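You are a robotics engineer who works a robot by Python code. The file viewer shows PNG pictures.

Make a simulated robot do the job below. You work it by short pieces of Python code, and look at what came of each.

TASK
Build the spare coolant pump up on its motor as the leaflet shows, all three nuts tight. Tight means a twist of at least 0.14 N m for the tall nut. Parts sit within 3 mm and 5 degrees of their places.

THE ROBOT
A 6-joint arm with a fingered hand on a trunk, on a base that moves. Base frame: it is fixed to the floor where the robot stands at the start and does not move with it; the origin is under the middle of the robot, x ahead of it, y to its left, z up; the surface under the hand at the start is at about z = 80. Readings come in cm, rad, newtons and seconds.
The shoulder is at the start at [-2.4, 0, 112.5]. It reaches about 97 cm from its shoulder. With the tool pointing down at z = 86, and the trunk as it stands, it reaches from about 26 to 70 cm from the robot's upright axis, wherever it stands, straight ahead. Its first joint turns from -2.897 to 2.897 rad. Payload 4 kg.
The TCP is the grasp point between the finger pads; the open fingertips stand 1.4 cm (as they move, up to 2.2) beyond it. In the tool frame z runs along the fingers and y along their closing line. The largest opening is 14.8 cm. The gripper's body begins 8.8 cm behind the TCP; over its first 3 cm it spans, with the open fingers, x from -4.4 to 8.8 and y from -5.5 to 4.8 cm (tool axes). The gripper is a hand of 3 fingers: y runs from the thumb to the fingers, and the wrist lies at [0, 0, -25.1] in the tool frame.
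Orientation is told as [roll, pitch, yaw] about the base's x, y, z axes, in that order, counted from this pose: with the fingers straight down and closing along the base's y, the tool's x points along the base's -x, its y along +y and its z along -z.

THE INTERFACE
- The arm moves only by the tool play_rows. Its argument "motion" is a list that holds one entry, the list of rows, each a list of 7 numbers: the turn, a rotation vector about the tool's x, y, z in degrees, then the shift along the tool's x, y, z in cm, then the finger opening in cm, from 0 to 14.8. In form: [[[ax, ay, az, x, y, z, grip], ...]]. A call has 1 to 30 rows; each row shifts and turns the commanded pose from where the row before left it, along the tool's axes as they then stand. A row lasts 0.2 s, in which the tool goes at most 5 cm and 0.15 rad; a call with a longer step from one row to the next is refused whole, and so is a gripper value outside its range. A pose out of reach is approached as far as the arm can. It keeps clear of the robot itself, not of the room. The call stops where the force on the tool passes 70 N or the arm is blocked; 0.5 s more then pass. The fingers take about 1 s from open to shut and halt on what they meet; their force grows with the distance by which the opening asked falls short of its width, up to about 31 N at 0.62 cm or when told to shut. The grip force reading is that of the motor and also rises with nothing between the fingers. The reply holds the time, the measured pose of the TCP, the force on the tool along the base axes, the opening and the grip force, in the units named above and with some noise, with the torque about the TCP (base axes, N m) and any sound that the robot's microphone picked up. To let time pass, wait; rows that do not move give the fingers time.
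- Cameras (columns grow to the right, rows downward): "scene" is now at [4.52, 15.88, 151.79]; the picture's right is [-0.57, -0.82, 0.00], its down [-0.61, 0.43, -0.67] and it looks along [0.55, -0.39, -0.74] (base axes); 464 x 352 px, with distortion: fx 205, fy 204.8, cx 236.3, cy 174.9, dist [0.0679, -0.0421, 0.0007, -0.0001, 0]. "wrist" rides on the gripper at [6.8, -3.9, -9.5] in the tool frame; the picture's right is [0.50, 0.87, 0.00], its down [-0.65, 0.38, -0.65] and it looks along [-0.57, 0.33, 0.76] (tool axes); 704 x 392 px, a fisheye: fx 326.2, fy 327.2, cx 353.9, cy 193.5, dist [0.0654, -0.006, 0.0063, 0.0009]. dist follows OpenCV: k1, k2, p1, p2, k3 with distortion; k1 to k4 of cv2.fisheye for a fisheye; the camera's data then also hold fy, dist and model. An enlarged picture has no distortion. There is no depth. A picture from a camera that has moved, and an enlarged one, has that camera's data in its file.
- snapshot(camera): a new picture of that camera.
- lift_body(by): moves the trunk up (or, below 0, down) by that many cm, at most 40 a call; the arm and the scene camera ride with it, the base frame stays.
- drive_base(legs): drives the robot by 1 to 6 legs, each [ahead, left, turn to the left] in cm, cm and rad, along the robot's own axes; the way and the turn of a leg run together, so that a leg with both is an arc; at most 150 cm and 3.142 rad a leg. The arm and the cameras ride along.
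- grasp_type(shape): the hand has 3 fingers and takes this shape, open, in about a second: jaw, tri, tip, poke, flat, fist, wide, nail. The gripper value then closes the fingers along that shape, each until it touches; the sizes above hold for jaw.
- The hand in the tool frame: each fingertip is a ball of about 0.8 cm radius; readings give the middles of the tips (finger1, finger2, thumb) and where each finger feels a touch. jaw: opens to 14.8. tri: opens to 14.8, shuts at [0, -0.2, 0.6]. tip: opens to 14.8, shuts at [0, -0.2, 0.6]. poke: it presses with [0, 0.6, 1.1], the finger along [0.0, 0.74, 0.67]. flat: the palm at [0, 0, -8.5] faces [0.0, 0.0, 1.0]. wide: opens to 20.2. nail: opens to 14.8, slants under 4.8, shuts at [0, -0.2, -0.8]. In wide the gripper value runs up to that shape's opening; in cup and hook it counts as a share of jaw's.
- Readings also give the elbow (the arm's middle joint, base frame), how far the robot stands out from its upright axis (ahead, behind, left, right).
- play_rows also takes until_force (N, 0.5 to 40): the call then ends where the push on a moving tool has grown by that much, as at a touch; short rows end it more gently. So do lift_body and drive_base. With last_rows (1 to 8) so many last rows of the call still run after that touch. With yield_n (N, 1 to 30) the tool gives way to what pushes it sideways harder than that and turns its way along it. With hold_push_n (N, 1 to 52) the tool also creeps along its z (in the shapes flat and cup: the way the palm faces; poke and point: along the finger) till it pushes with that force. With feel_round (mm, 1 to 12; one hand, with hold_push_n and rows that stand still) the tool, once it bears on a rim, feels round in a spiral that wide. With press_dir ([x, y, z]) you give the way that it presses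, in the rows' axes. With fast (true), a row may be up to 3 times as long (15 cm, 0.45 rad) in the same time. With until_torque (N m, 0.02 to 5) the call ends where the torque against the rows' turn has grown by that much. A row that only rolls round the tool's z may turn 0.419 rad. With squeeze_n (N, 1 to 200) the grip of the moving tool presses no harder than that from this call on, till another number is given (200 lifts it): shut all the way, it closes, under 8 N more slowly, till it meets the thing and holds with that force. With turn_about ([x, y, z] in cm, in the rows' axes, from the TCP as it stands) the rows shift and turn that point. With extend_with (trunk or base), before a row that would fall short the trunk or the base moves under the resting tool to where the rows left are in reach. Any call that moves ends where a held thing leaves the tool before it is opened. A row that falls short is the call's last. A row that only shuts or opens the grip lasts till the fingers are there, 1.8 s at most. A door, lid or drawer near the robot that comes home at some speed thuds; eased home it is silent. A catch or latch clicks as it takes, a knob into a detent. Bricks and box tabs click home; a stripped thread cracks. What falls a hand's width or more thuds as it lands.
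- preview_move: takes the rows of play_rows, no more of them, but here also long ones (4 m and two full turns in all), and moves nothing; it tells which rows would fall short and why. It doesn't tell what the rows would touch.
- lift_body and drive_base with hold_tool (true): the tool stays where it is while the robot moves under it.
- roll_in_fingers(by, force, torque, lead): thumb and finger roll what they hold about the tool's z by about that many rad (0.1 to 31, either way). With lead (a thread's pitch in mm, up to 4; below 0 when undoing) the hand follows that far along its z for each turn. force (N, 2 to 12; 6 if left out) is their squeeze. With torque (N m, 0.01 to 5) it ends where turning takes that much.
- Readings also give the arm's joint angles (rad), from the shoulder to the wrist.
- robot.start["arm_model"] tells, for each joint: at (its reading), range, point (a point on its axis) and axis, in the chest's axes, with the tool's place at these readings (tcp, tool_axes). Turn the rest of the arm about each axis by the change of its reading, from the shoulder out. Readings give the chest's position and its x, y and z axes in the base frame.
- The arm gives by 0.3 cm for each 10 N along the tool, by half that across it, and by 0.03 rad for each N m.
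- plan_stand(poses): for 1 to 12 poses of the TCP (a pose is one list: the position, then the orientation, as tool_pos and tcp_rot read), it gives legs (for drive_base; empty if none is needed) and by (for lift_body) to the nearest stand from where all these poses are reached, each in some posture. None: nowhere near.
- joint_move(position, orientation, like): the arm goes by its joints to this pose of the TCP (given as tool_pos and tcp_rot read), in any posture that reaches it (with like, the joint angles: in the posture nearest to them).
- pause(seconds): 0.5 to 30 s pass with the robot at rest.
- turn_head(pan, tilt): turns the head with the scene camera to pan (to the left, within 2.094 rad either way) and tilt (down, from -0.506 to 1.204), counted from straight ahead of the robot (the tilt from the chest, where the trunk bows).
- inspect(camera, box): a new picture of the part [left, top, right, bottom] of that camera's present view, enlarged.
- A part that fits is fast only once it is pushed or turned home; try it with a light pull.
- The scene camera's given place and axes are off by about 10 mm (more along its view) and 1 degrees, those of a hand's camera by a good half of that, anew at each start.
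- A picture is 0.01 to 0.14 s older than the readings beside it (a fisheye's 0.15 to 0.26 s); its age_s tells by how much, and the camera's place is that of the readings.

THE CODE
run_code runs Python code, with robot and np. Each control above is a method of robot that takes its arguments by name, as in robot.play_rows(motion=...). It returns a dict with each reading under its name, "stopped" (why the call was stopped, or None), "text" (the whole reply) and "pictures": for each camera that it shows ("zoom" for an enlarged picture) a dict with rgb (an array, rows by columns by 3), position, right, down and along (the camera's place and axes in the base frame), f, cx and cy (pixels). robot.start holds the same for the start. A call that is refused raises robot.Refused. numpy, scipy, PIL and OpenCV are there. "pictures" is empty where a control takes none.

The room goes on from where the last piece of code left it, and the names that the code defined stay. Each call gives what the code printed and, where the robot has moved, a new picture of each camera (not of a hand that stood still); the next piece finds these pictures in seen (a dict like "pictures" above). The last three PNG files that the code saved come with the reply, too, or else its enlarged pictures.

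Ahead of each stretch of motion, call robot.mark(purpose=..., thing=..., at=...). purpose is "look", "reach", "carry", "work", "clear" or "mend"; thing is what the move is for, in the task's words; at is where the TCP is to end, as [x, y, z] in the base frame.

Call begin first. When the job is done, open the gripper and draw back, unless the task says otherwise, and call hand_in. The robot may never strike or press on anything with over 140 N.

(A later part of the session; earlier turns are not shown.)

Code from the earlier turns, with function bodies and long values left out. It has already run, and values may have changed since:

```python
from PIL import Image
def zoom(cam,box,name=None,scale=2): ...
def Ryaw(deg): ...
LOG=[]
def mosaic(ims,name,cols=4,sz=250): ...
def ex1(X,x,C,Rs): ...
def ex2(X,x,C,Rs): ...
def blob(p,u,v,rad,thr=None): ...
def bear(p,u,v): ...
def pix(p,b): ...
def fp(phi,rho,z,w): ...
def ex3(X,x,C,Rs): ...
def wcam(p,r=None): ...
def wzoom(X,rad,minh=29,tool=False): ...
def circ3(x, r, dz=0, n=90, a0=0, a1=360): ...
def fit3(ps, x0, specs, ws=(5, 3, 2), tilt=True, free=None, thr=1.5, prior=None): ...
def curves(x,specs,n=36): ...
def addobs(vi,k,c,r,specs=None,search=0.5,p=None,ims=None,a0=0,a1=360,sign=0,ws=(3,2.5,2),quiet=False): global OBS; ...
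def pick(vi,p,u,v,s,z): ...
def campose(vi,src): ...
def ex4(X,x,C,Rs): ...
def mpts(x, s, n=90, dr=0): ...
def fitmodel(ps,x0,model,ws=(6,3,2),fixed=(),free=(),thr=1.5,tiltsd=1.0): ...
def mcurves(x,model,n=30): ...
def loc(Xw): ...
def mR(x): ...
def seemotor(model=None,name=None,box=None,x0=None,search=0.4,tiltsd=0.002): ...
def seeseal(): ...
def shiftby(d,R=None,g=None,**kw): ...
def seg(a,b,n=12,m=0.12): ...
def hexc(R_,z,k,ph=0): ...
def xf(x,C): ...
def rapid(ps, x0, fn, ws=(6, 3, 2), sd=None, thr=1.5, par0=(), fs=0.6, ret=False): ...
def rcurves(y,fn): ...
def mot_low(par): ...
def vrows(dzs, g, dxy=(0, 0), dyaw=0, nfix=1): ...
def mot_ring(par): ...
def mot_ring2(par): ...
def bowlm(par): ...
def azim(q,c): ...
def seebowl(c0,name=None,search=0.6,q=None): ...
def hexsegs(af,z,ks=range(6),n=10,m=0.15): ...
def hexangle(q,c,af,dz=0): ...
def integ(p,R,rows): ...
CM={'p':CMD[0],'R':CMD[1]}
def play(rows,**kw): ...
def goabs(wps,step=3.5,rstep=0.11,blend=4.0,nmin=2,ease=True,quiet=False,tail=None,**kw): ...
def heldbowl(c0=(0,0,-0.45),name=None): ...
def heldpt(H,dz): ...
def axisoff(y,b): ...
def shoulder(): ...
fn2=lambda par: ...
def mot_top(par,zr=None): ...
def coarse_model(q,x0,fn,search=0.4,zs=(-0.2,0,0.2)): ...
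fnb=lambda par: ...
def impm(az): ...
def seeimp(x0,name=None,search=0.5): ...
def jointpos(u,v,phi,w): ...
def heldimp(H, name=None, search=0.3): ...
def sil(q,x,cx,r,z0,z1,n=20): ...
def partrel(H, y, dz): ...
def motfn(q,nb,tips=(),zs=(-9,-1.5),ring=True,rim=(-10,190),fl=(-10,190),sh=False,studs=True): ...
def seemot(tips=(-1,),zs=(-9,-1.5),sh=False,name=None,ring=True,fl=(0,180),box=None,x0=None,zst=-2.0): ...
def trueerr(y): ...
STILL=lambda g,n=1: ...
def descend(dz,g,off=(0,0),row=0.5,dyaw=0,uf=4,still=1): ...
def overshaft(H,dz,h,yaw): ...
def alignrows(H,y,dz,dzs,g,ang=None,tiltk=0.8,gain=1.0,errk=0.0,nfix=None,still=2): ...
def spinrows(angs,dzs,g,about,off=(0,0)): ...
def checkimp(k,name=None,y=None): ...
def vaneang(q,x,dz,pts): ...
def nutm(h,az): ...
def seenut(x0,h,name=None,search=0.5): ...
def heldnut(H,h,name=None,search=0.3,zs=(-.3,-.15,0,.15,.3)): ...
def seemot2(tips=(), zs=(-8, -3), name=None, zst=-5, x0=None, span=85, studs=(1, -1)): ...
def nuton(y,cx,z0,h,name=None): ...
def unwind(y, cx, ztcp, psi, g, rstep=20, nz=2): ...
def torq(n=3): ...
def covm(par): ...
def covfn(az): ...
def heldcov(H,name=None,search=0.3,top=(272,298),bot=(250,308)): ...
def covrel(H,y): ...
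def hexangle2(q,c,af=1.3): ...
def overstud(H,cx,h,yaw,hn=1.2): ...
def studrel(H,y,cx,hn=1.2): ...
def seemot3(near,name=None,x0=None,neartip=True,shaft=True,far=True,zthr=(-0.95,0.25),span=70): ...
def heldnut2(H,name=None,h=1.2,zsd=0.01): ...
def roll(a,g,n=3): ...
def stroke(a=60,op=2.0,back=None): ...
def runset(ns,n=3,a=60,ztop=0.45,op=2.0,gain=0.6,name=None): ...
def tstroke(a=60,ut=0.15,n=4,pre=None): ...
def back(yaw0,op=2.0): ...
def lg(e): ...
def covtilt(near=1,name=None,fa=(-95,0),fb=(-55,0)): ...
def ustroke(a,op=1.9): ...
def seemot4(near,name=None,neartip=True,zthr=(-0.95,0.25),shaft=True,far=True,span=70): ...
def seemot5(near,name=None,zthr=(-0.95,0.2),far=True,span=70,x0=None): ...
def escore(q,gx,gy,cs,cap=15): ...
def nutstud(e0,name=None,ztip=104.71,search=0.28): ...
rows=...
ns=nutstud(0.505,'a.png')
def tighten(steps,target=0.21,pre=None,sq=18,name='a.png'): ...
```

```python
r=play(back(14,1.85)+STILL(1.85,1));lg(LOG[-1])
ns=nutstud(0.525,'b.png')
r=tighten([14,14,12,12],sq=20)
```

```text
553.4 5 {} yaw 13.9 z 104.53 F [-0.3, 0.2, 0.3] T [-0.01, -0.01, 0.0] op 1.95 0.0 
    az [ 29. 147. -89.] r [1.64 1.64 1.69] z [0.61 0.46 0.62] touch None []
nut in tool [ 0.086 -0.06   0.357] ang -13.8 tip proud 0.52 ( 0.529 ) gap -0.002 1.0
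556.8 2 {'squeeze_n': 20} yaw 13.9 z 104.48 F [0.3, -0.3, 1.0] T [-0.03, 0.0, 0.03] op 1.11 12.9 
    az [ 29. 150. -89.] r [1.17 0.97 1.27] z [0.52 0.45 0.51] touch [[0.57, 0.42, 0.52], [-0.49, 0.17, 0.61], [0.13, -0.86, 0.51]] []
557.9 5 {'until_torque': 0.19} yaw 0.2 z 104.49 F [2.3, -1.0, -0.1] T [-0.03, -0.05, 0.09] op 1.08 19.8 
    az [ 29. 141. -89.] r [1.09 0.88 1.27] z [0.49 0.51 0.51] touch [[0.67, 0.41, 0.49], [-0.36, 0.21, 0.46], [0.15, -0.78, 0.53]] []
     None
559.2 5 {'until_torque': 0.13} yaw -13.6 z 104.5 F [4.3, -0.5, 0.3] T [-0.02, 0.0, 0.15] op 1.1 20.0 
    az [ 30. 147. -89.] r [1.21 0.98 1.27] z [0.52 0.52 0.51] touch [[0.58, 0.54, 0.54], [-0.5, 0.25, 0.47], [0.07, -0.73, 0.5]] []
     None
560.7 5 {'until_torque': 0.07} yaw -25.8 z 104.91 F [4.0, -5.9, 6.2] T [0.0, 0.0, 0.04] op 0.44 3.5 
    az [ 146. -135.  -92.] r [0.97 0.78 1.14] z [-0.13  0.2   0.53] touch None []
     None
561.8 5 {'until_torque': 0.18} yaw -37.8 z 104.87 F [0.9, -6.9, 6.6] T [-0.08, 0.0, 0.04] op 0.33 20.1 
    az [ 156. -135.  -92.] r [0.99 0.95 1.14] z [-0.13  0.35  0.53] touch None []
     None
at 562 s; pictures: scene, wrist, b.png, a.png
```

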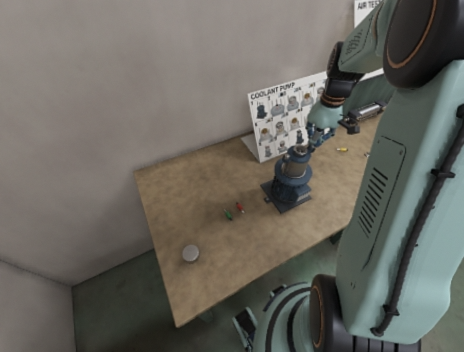

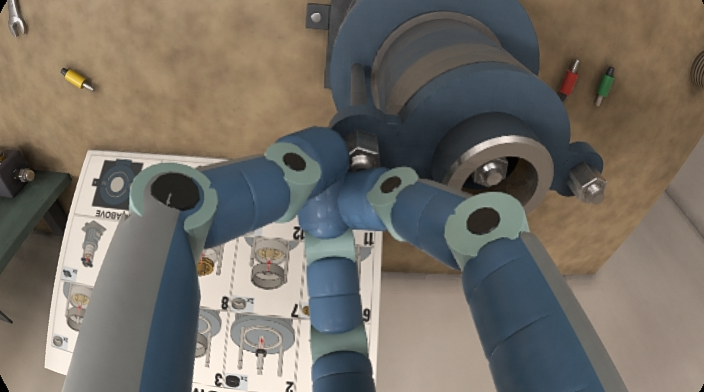

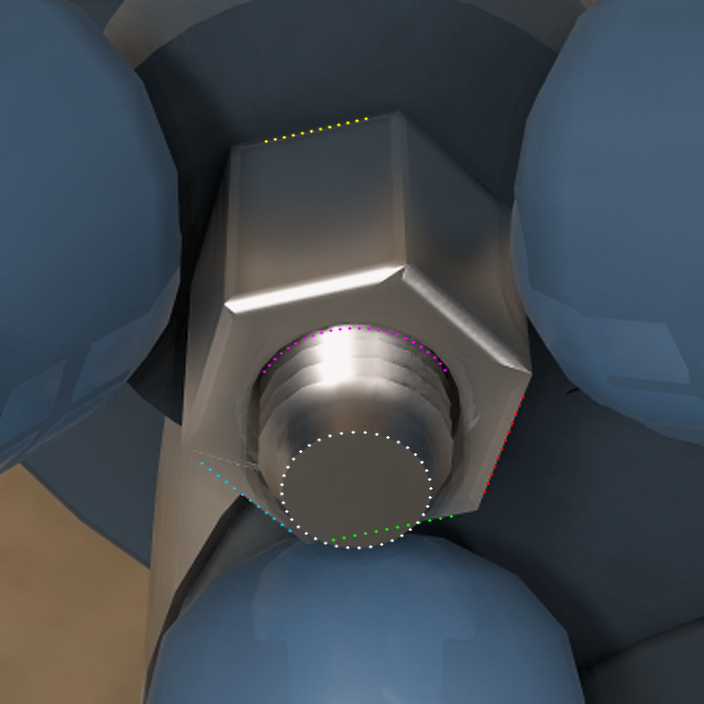

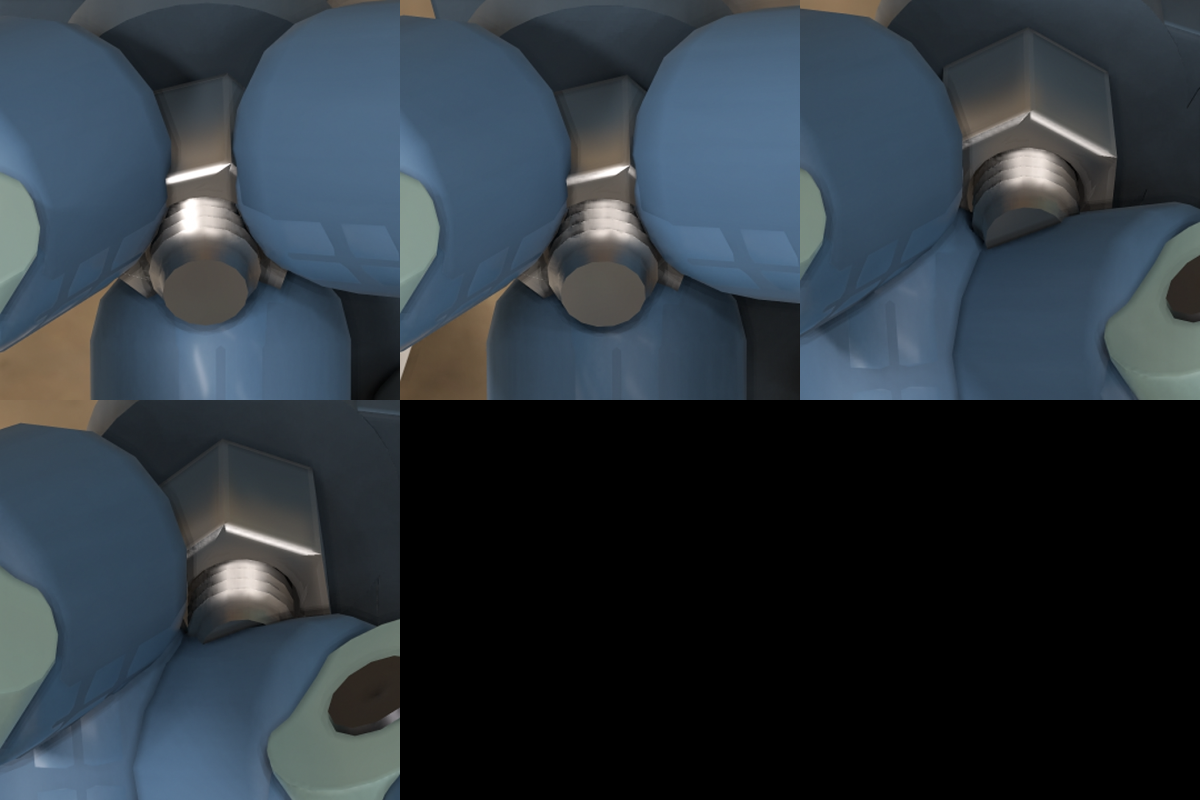

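```python
robot.mark(purpose='mend',thing='second small nut',at=[44.8,-41.2,104.45])
print(CM['p'])
a=4.5-np.degrees(np.arctan2(-CM['R'][1,0],-CM['R'][0,0]))
r=play([[0,0,0,0,0,-0.5,2.1],[0,0,0,0,0,-0.3,2.1],[0,0,0,0,0,0,2.1]]+roll(-a,2.1,2)+[[0,0,0,0,0,0.25,2.1],[0,0,0,0,0,0.25,2.1]]+STILL(2.1,2));lg(LOG[-1])
ns=nutstud(0.53,'b.png');tip_t=xf(ns[:6],np.array([[0,0,-ns[6]]]))[0]
zoom('scene',[285,130,328,170],'c.png',1.5)
```

```text
[ 44.879 -41.115 104.435]
563.7 9 {} yaw 4.7 z 104.94 F [0.3, 0.4, 0.2] T [0.02, 0.0, -0.01] op 2.19 0.1 
    az [ 30. 150. -87.] r [1.82 1.81 1.95] z [0.58 0.55 0.51] touch None []
nut in tool [ 0.034 -0.01   0.797] ang 2.9 tip proud 0.519 ( 0.518 ) gap -0.001 1.0
at 564 s; pictures: scene, wrist, b.png, c.png
```

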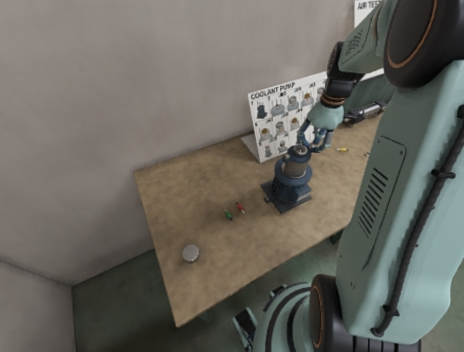

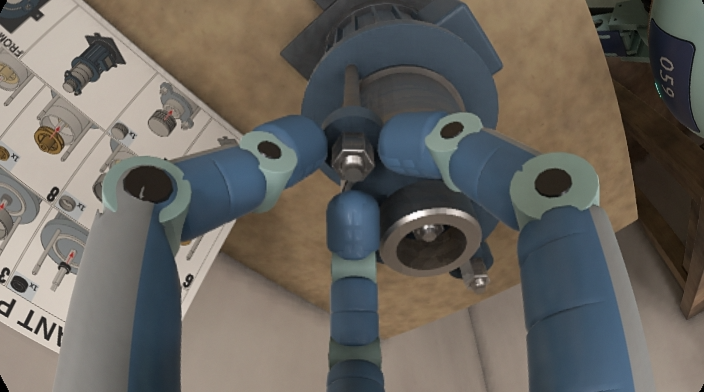

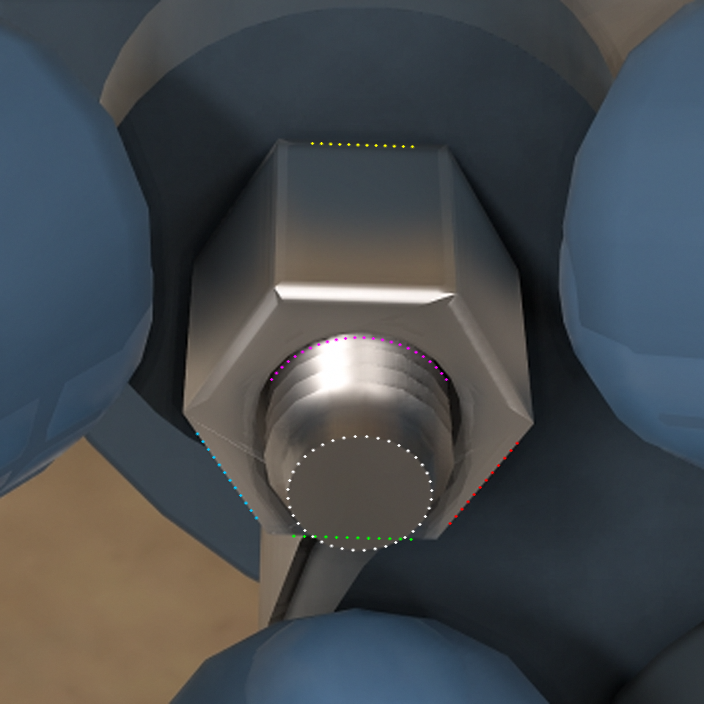

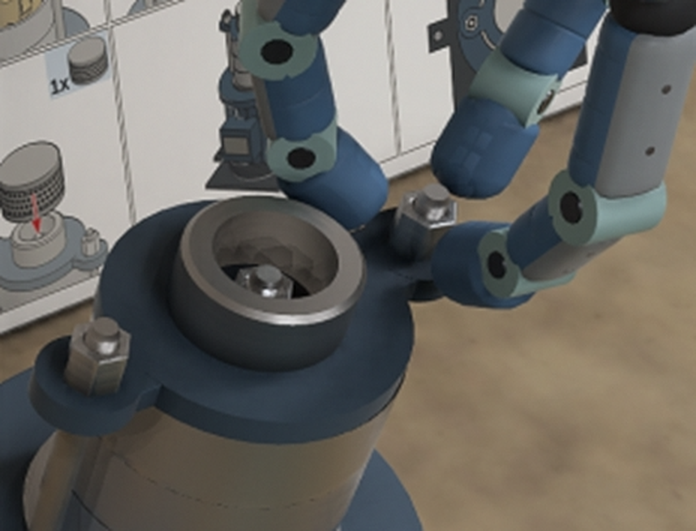

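```python
robot.mark(purpose='work',thing='second small nut',at=[44.8,-41.2,104.35])
r=play([[0,0,0,0.01,0,0.2,1.9],[0,0,0,0.01,0,0.22,1.9]]+STILL(1.9,2),until_force=4);lg(LOG[-1])
ns=nutstud(0.53,'b.png')
```

```text
565.0 4 {'until_force': 4} yaw 4.6 z 104.53 F [0.9, 0.6, 1.4] T [0.03, -0.02, -0.02] op 1.74 0.0 
    az [ 32. 151. -92.] r [1.78 1.8  1.75] z [0.57 0.6  0.61] touch [None, [-1.26, 1.11, 1.44], None] []
nut in tool [ 0.029 -0.011  0.396] ang 3.0 tip proud 0.526 ( 0.526 ) gap -0.008 1.0
at 565 s; pictures: scene, wrist, b.png
```

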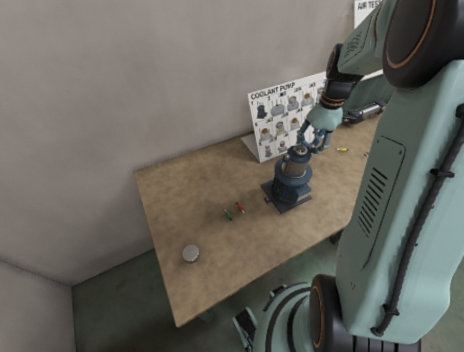

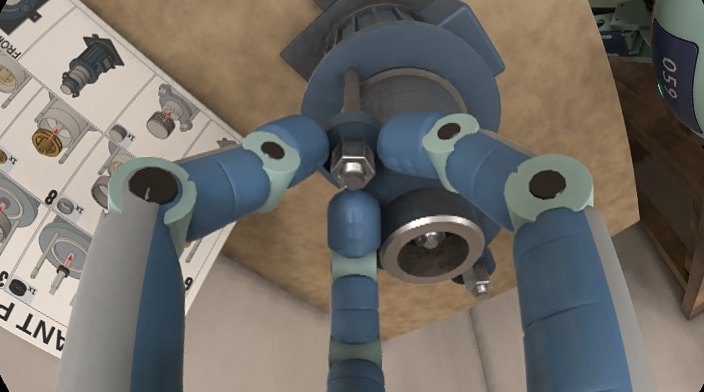

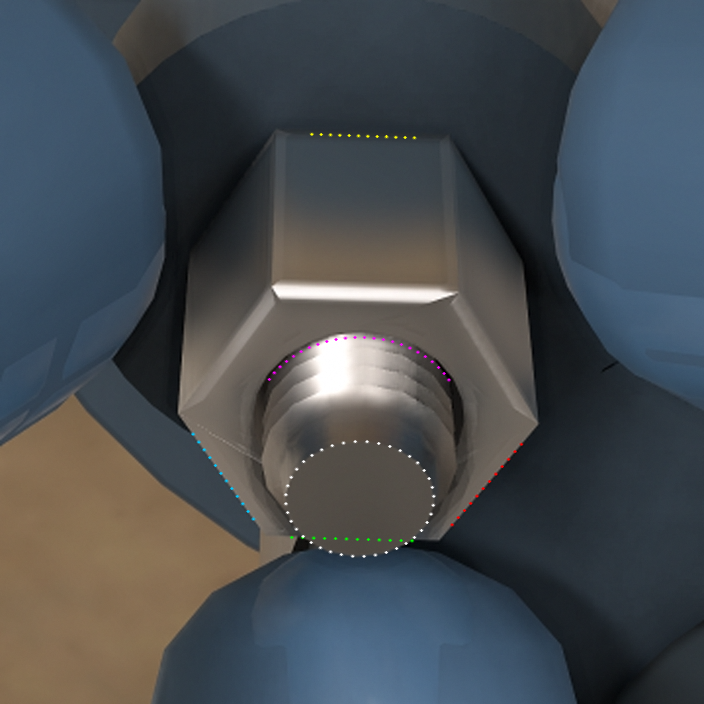

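```python
def tighten(steps,target=0.2,pre=None,sq=20,name='a.png'):
    r=play((pre or [])+[[0,0,0,0,0,0,0]]+STILL(0,2),squeeze_n=sq);lg(LOG[-1]);ims=[]
    for a in steps:
        r=play(roll(a,0,max(2,int(round(a/3.5))))+STILL(0,2),until_torque=max(0.08,target+0.03-r['torque'][2]));lg(LOG[-1]);print('    ',r['stopped'])
        ims.append(wzoom([0,0,0.8],1.3,tool=True)['rgb']);ft=np.array(r['fingertips']);az=np.degrees(np.arctan2(ft[:,1],ft[:,0]))-[30,150,-90];rr=np.hypot(ft[:,0],ft[:,1])
        if r['stopped'] or r['torque'][2]>=target or np.abs(az).max()>9 or rr.min()<0.98: break
    mosaic(ims,name,3,400);return r
r=tighten([14,10,8],sq=20)
```

```text
568.6 3 {'squeeze_n': 20} yaw 4.6 z 104.43 F [0.0, -2.2, 1.1] T [0.03, 0.02, 0.0] op 0.01 20.1 
    az [ 25. 149. -91.] r [0.88 0.84 0.77] z [0.46 0.54 0.53] touch [[0.56, 0.39, 0.59], [-0.54, 0.24, 0.77], [0.01, -0.62, 0.58]] []
570.5 6 {'until_torque': 0.23} yaw -9.1 z 104.45 F [3.8, -1.8, 3.8] T [0.07, -0.04, 0.11] op 0.0 20.2 
    az [ 18. 144. -91.] r [0.89 0.77 0.77] z [0.61 0.59 0.53] touch [[0.65, 0.49, 1.07], [-0.49, 0.32, 1.0], [0.1, -0.67, 0.62]] []
     None
at 571 s; pictures: scene, wrist, a.png
```

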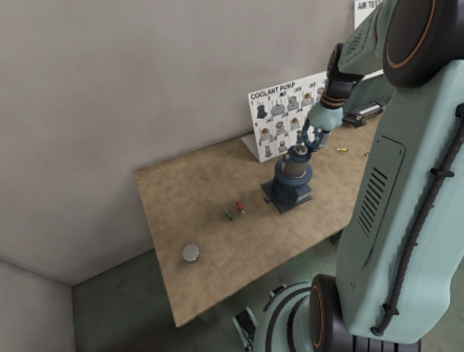

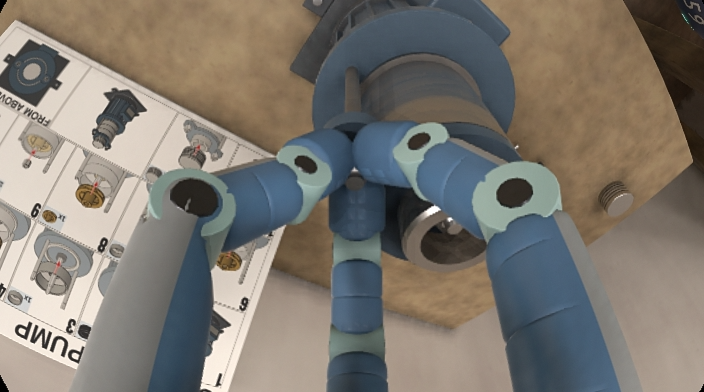

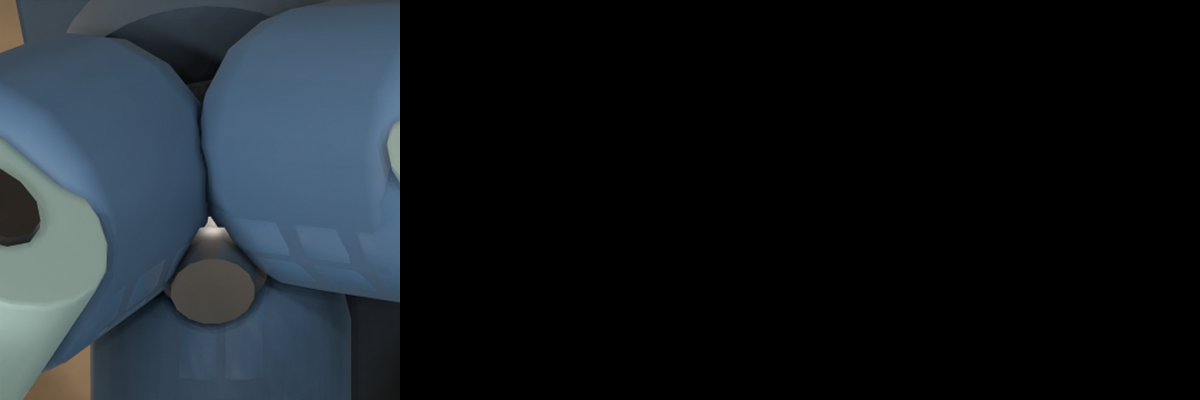

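```python
for e in LOG[-12:]:
    print(e[2]['t'],[l for l in e[2]['text'].split('\n') if not any(l.startswith(k) for k in('t:','tool_pos','tcp_rot','ft_force','torque','opening','finger','shape','touch','joint','elbow','trunk','robot x','stands','chest','head','mean'))])
r=play([[0,0,0,0,0,0,1.9]]+STILL(1.9,2));lg(LOG[-1])
ns=nutstud(0.53,'b.png')
```

```text
549.8 []
551.1 []
553.4 []
556.8 []
557.9 []
559.2 []
560.7 []
561.8 []
563.7 []
565.0 []
568.6 []
570.5 []
572.8 3 {} yaw -8.9 z 104.46 F [-0.5, -1.3, -0.4] T [-0.02, 0.03, 0.0] op 1.96 0.0 
    az [ 29. 149. -90.] r [1.77 1.85 1.73] z [0.56 0.61 0.6 ] touch None []
nut in tool [0.111 0.027 0.338] ang -11.3 tip proud 0.536 ( 0.538 ) gap -0.018 0.99
at 573 s; pictures: scene, wrist, b.png
```

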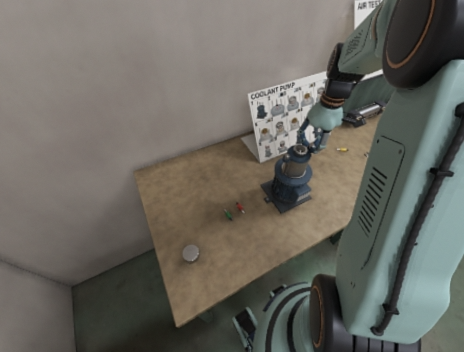

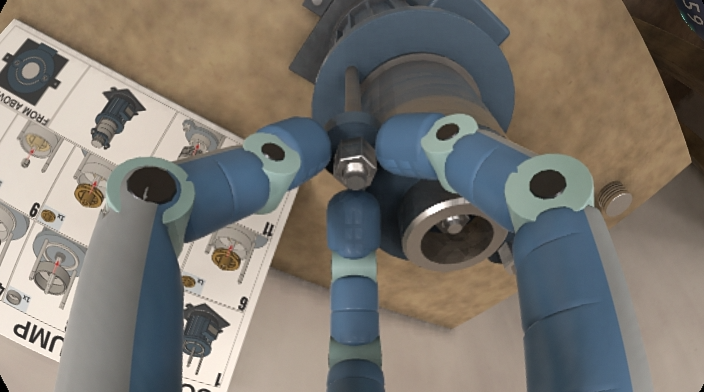

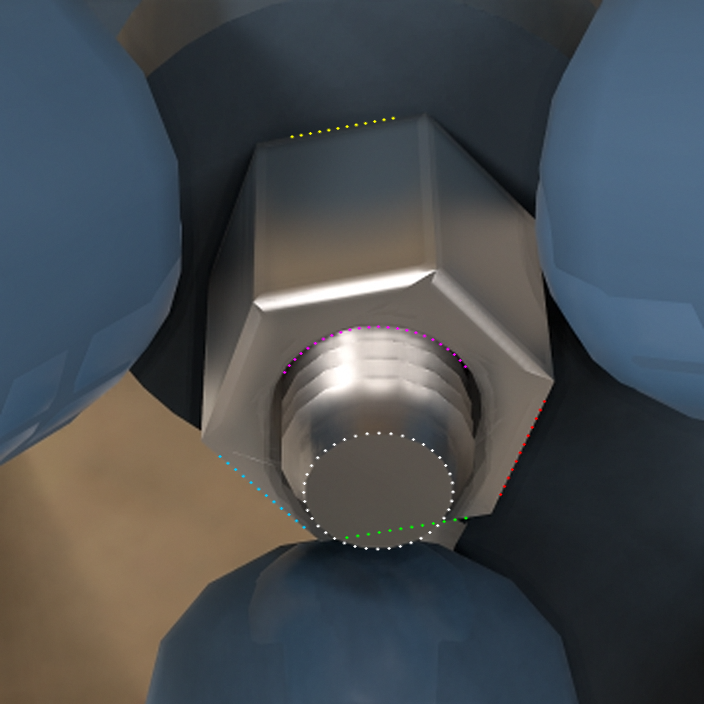

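```python
r=play([[0,0,-7,0.03,0.01,-0.06,1.9],[0,0,-7,0.03,0.01,-0.06,1.9]]+STILL(1.9,2));lg(LOG[-1])
ns=nutstud(0.535,'b.png')
if not r.get('touch'):
    r=play([[0,0,0,0,0,0,0]]+STILL(0,2),squeeze_n=15);lg(LOG[-1])
    Image.fromarray(wzoom([0,0,0.8],1.3,tool=True)['rgb']).save('a.png')
```

```text
573.6 4 {} yaw 4.8 z 104.53 F [-0.4, 0.3, 0.4] T [-0.04, -0.01, 0.02] op 1.96 0.1 
    az [ 29. 149. -90.] r [1.77 1.85 1.73] z [0.56 0.61 0.6 ] touch None []
nut in tool [-0.026 -0.121  0.351] ang 2.1 tip proud 0.521 ( 0.523 ) gap -0.003 1.0
575.1 3 {'squeeze_n': 15} yaw 4.6 z 104.49 F [-0.4, 0.4, 0.4] T [0.0, 0.0, 0.01] op 0.77 11.4 
    az [ 32. 149. -90.] r [1.02 0.82 1.28] z [0.6  0.46 0.54] touch [[0.5, 0.32, 0.68], [-0.49, 0.32, 0.53], [-0.06, -0.78, 0.42]] []
at 575 s; pictures: scene, wrist, b.png, a.png
```

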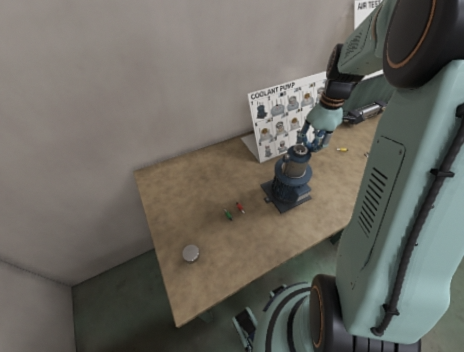

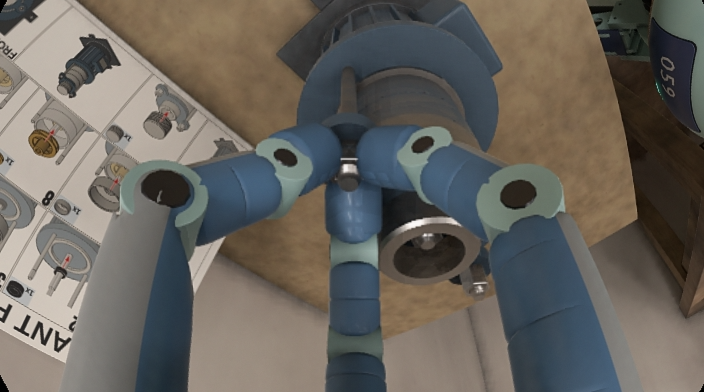

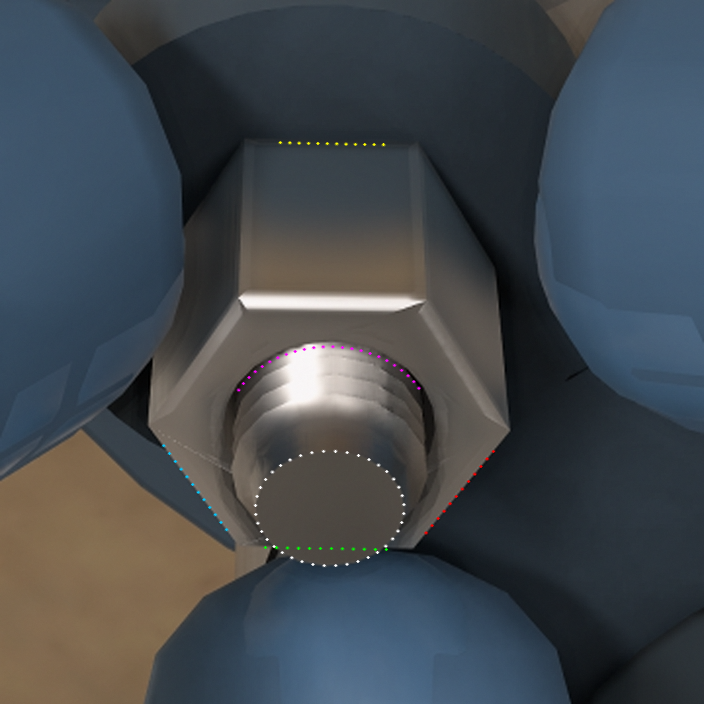

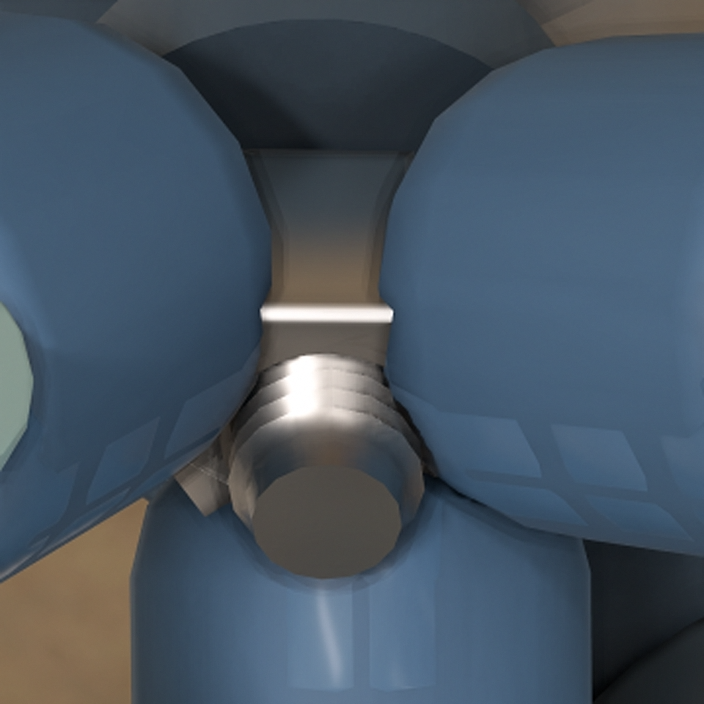

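```python
def tstep(a,ut=0.2,name='a.png',shift=(0,0,0)):
    n=max(2,int(round(a/3.5)))
    r=play([[0,0,a/n,shift[0]/n,shift[1]/n,shift[2]/n,0]]*n+STILL(0,2),until_torque=ut);lg(LOG[-1]);print('    ',r['stopped'])
    Image.fromarray(wzoom([0,0,0.8],1.3,tool=True)['rgb']).save(name);return r
r=tstep(12,shift=(-0.01,-0.05,0))
```

```text
576.3 5 {'until_torque': 0.2} yaw -7.2 z 104.53 F [2.0, 2.0, 1.1] T [0.04, -0.08, 0.09] op 0.82 15.0 
    az [ 26. 138. -90.] r [0.95 0.72 1.21] z [0.59 0.51 0.51] touch [[0.45, 0.25, 0.62], [-0.57, 0.14, 0.98], [0.09, -0.76, 0.54]] []
     None
at 576 s; pictures: scene, wrist, a.png
```

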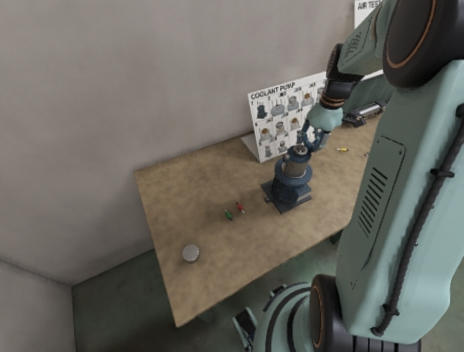

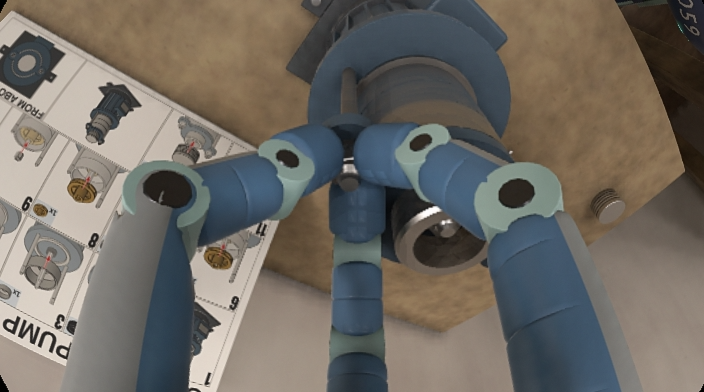

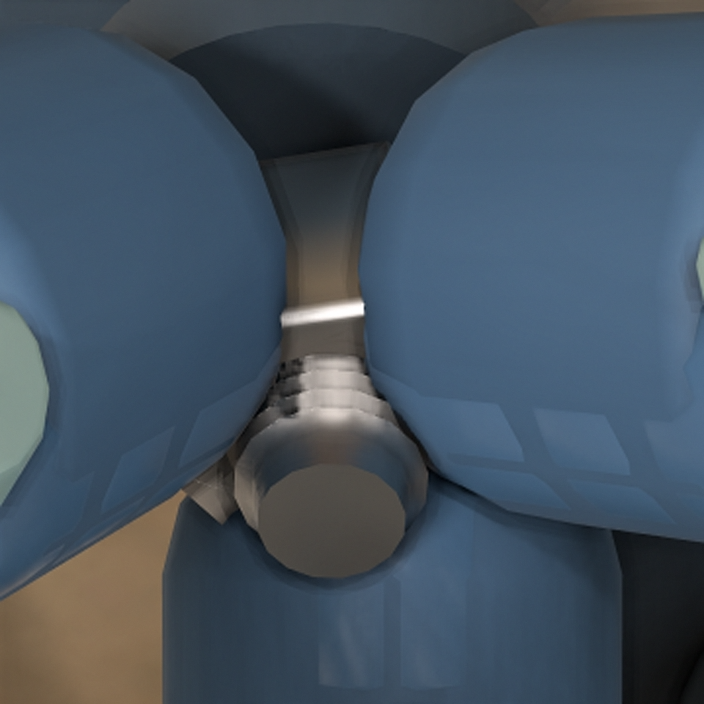

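```python
r=tstep(7,ut=0.14,name='a.png')
ft=np.array(r['fingertips'])
if r['torque'][2]<0.2 and abs(np.degrees(np.arctan2(ft[0,1],ft[0,0]))-30)<15: r=tstep(6,ut=0.1,name='b.png')
```

```text
577.2 4 {'until_torque': 0.14} yaw -14.2 z 104.54 F [0.9, 2.2, 0.9] T [0.08, -0.1, 0.09] op 0.83 14.6 
    az [ 26. 135. -90.] r [0.95 0.88 1.21] z [0.59 0.47 0.51] touch [[0.48, 0.27, 0.56], [-0.56, 0.19, 1.16], [0.11, -0.83, 0.44]] []
     None
578.1 4 {'until_torque': 0.1} yaw -20.5 z 104.53 F [2.1, 2.9, 0.5] T [0.04, -0.12, 0.13] op 0.83 15.3 
    az [ 33. 147. -90.] r [0.89 0.85 1.21] z [0.66 0.48 0.51] touch [[0.57, 0.44, 0.58], [-0.63, 0.19, 1.05], [0.12, -0.77, 0.53]] []
     None
at 578 s; pictures: scene, wrist, a.png, b.png
```

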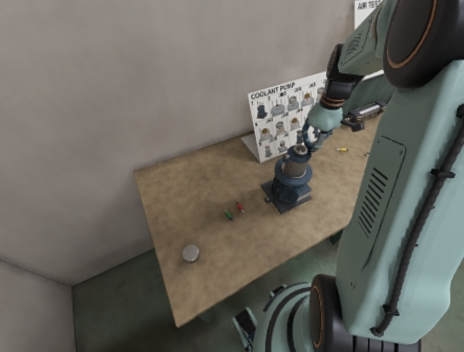

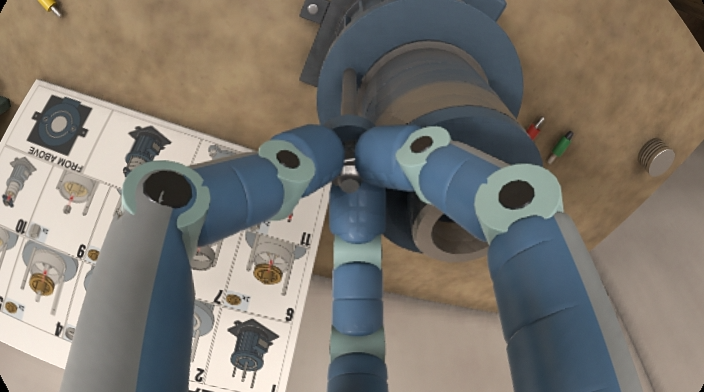

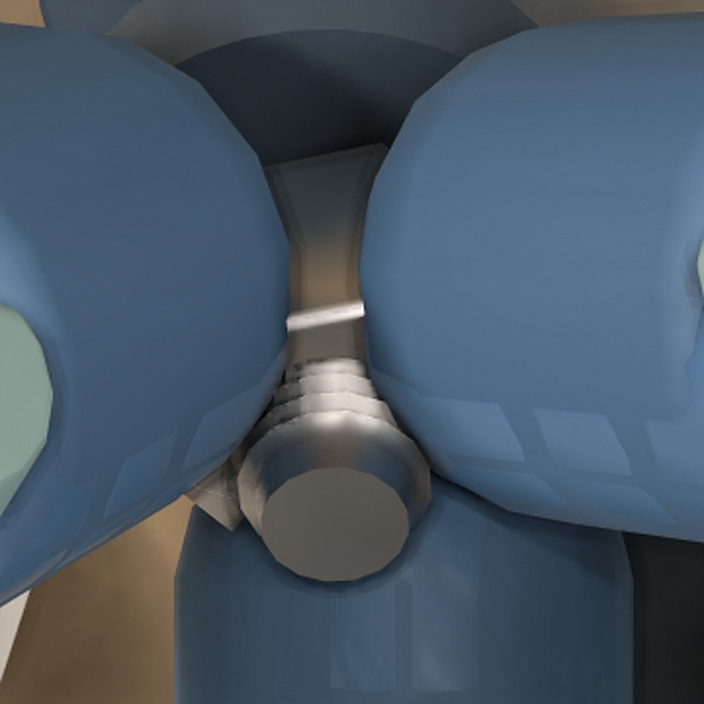

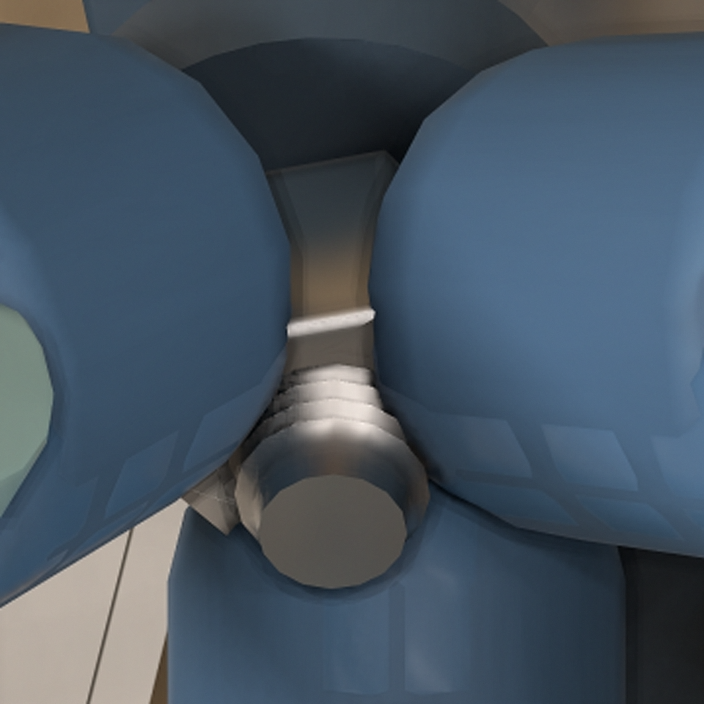

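```python
ims=[]
for a in (8,8,7):
    r=tstep(a,ut=0.12,name='a.png');ims.append(np.array(Image.open('a.png')));ft=np.array(r['fingertips'])
    az=np.degrees(np.arctan2(ft[:,1],ft[:,0]))-[30,150,-90]
    if r['stopped'] or r['torque'][2]>=0.21 or np.abs(az).max()>18: break
mosaic(ims,'a.png',3,450)
```

```text
579.5 4 {'until_torque': 0.12} yaw -28.2 z 104.46 F [0.8, 2.5, -0.4] T [0.02, -0.07, 0.16] op 0.82 14.7 
    az [ 30. 147. -90.] r [0.88 0.85 1.21] z [0.49 0.48 0.51] touch [[0.4, 0.42, 0.51], [-0.71, 0.15, 1.08], [0.1, -0.76, 0.53]] []
     None
580.4 4 {'until_torque': 0.12} yaw -36.3 z 104.48 F [1.8, 2.6, -2.3] T [0.03, -0.1, 0.17] op 0.82 14.7 
    az [ 30. 139. -90.] r [0.88 0.93 1.21] z [0.49 0.54 0.51] touch [[0.35, 0.43, 0.52], [-0.62, 0.15, 1.09], [0.05, -0.76, 0.47]] []
     None
581.7 4 {'until_torque': 0.12} yaw -43.1 z 104.5 F [1.9, 2.7, 1.0] T [0.06, -0.07, 0.2] op 0.7 14.7 
    az [ 37. 147. -90.] r [0.85 0.97 1.21] z [0.58 0.6  0.51] touch [[0.45, 0.44, 0.58], [-0.72, 0.14, 1.07], [0.1, -0.84, 0.5]] []
     None
at 582 s; pictures: scene, wrist, a.png
```

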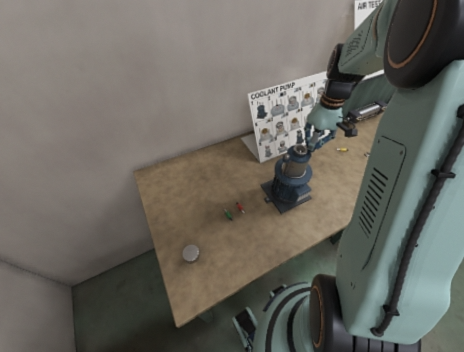

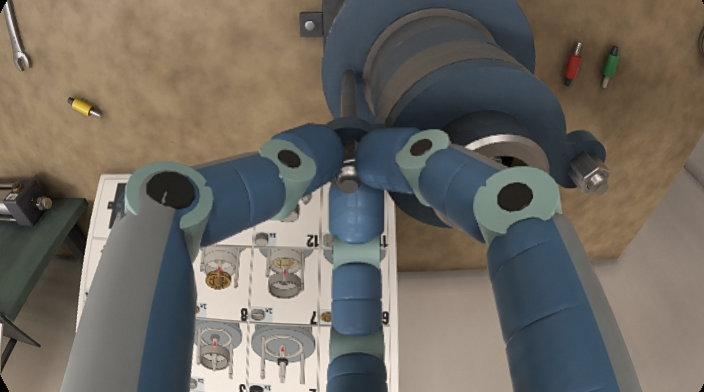

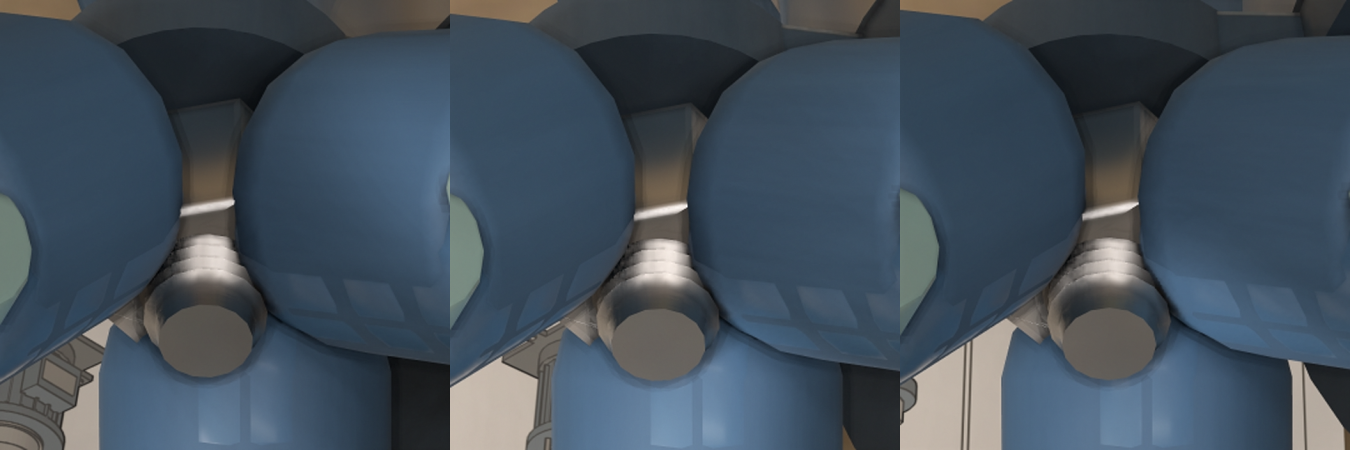

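```python
print(torq(3))
r=play([[0,0,3*-1,0,0,0,0],[0,0,0,0,0,0,1.9]]+STILL(1.9,1));lg(LOG[-1])
ns=nutstud(0.55,'b.png');tip_t=xf(ns[:6],np.array([[0,0,-ns[6]]]))[0]
y=seemot5(-1,'a.png',zthr=None)
```

```text
(np.float64(0.01), [0.04, -0.02, 0.01])
585.7 3 {} yaw -40.5 z 104.6 F [0.9, -0.7, 0.2] T [0.0, 0.01, -0.01] op 1.92 0.0 
    az [ 27. 148. -90.] r [1.87 1.73 1.79] z [0.58 0.54 0.61] touch None []
nut in tool [-0.056  0.055  0.487] ang -11.0 tip proud 0.538 ( 0.538 ) gap -0.02 1.0
motor [ 46.098 -36.418 104.142] [ 0.128  0.365 75.857] 264 0.98 [0.004 0.003 0.006]
at 586 s; pictures: scene, wrist, b.png, a.png
```

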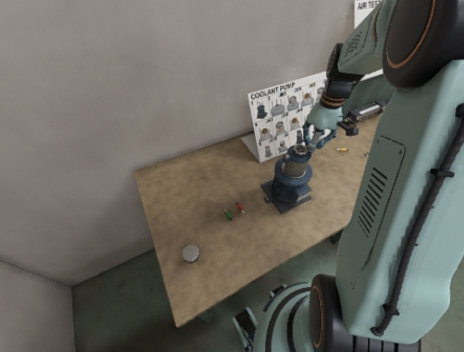

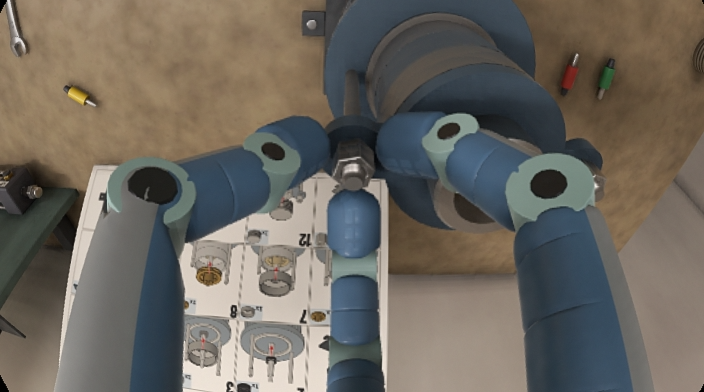

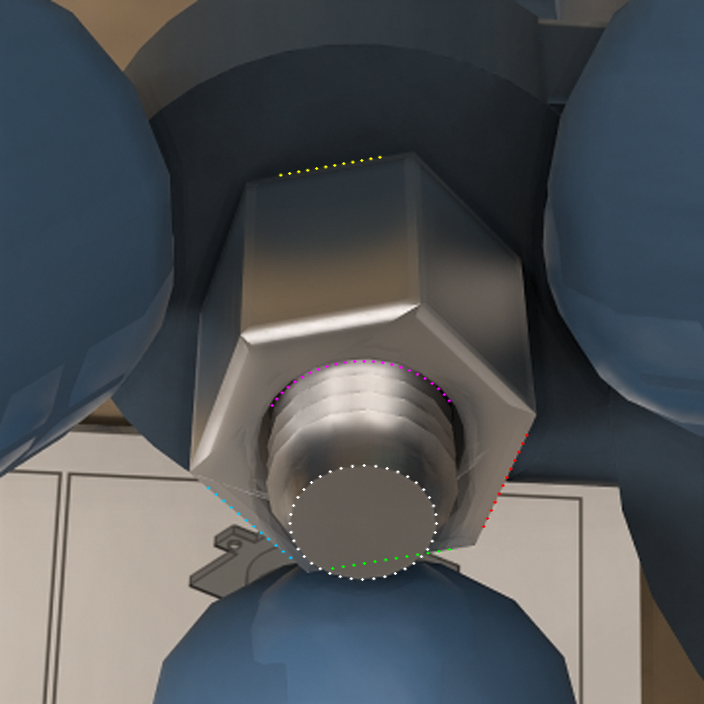

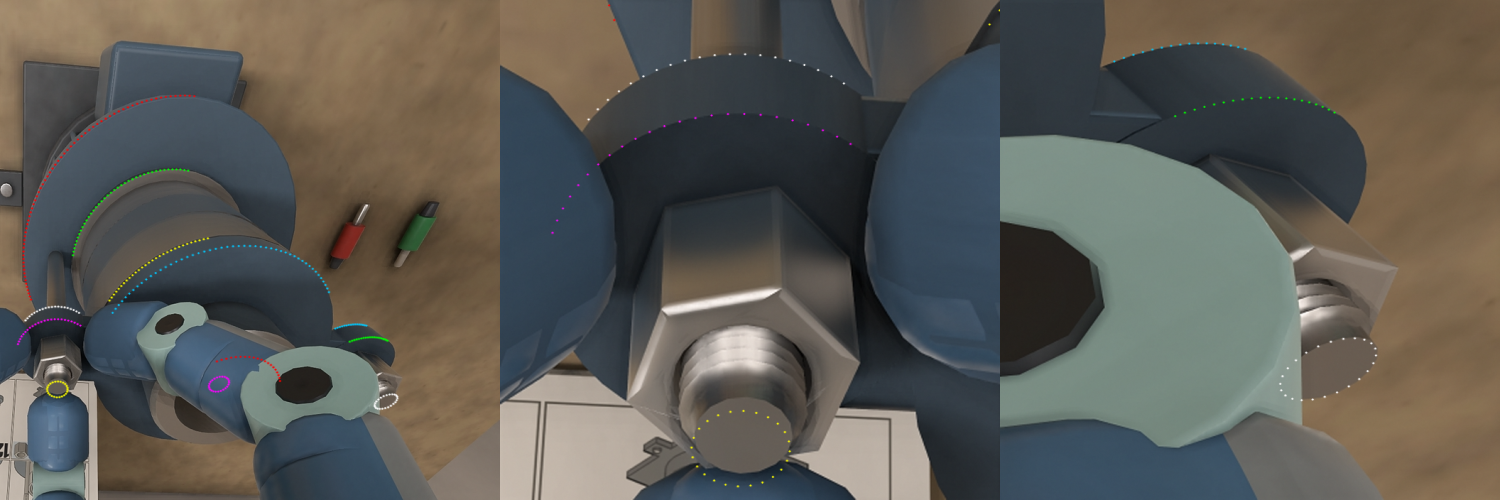

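```python
for e in LOG[-5:]: lg(e)
zoom('scene',[280,130,328,172],'c.png',1.6)
```

```text
581.7 4 {'until_torque': 0.12} yaw -43.1 z 104.5 F [1.9, 2.7, 1.0] T [0.06, -0.07, 0.2] op 0.7 14.7 
    az [ 37. 147. -90.] r [0.85 0.97 1.21] z [0.58 0.6  0.51] touch [[0.45, 0.44, 0.58], [-0.72, 0.14, 1.07], [0.1, -0.84, 0.5]] []
582.4 1 {} yaw -43.4 z 104.91 F [1.2, -5.4, 3.5] T [-0.02, 0.0, 0.04] op 0.55 0.0 
    az [ 157. -127.  -91.] r [1.06 0.97 0.95] z [-0.16  0.05  0.44] touch None []
583.1 1 {} yaw -43.4 z 104.82 F [2.3, -5.2, 6.5] T [-0.05, 0.01, -0.02] op 0.14 4.4 
    az [ 150. -129.  -91.] r [1.03 0.85 0.95] z [-0.07  0.19  0.44] touch None []
583.5 1 {} yaw -43.4 z 104.85 F [3.1, -5.8, 7.9] T [-0.08, -0.02, 0.01] op 0.15 4.7 
    az [ 150. -134.  -87.] r [1.03 1.   1.06] z [-0.07  0.28  0.61] touch [[-0.58, 0.15, 0.05], None, None] []
585.7 3 {} yaw -40.5 z 104.6 F [0.9, -0.7, 0.2] T [0.0, 0.01, -0.01] op 1.92 0.0 
    az [ 27. 148. -90.] r [1.87 1.73 1.79] z [0.58 0.54 0.61] touch None []
at 586 s; pictures: c.png
```

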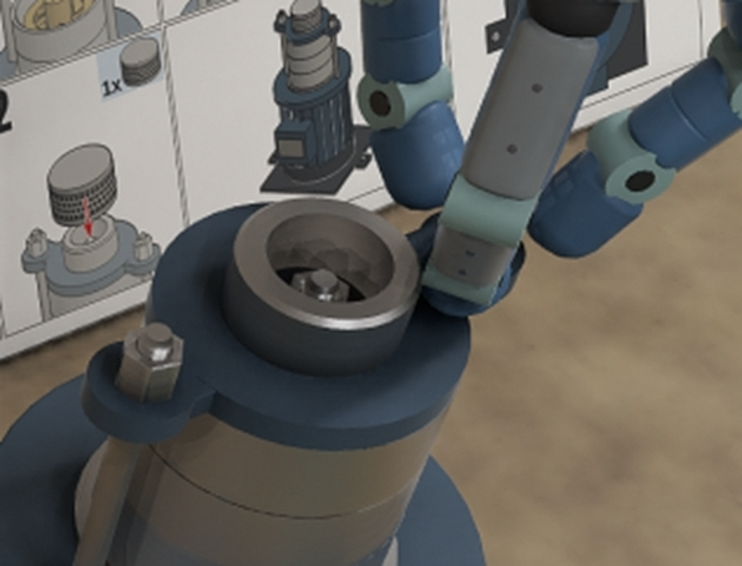

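```python
robot.mark(purpose='reach',thing='first small nut',at=[47.3,-31.5,104.45])
p=CM['p'];Lp=np.array([47.3,-31.55,0])
wps=[([p[0],p[1],107.6],Ryaw(-43),2.1),([Lp[0],Lp[1],107.6],Ryaw(-50),2.1),([Lp[0],Lp[1],105.3],Ryaw(-52),2.1)]
r=goabs(wps,step=2.2,blend=1.2,tail=STILL(2.1,2),squeeze_n=12)
ns=nutstud(0.505,'b.png',search=0.36);tip_t=xf(ns[:6],np.array([[0,0,-ns[6]]]))[0]
```

```text
t=588.0; tool_pos=[47.18, -31.71, 105.24]; tcp_rot=[0.0, 0.0, -0.908]; ft_force=[-0.5, -0.1, -0.6]; torque=[0.02, -0.01, 0.03]; opening=1.97; finger_force=0.0 | stopped: None
nut in tool [0.095 0.303 1.04 ] ang 4.0 tip proud 0.507 ( 0.505 ) gap 0.011 1.0
at 588 s; pictures: scene, wrist, b.png
```

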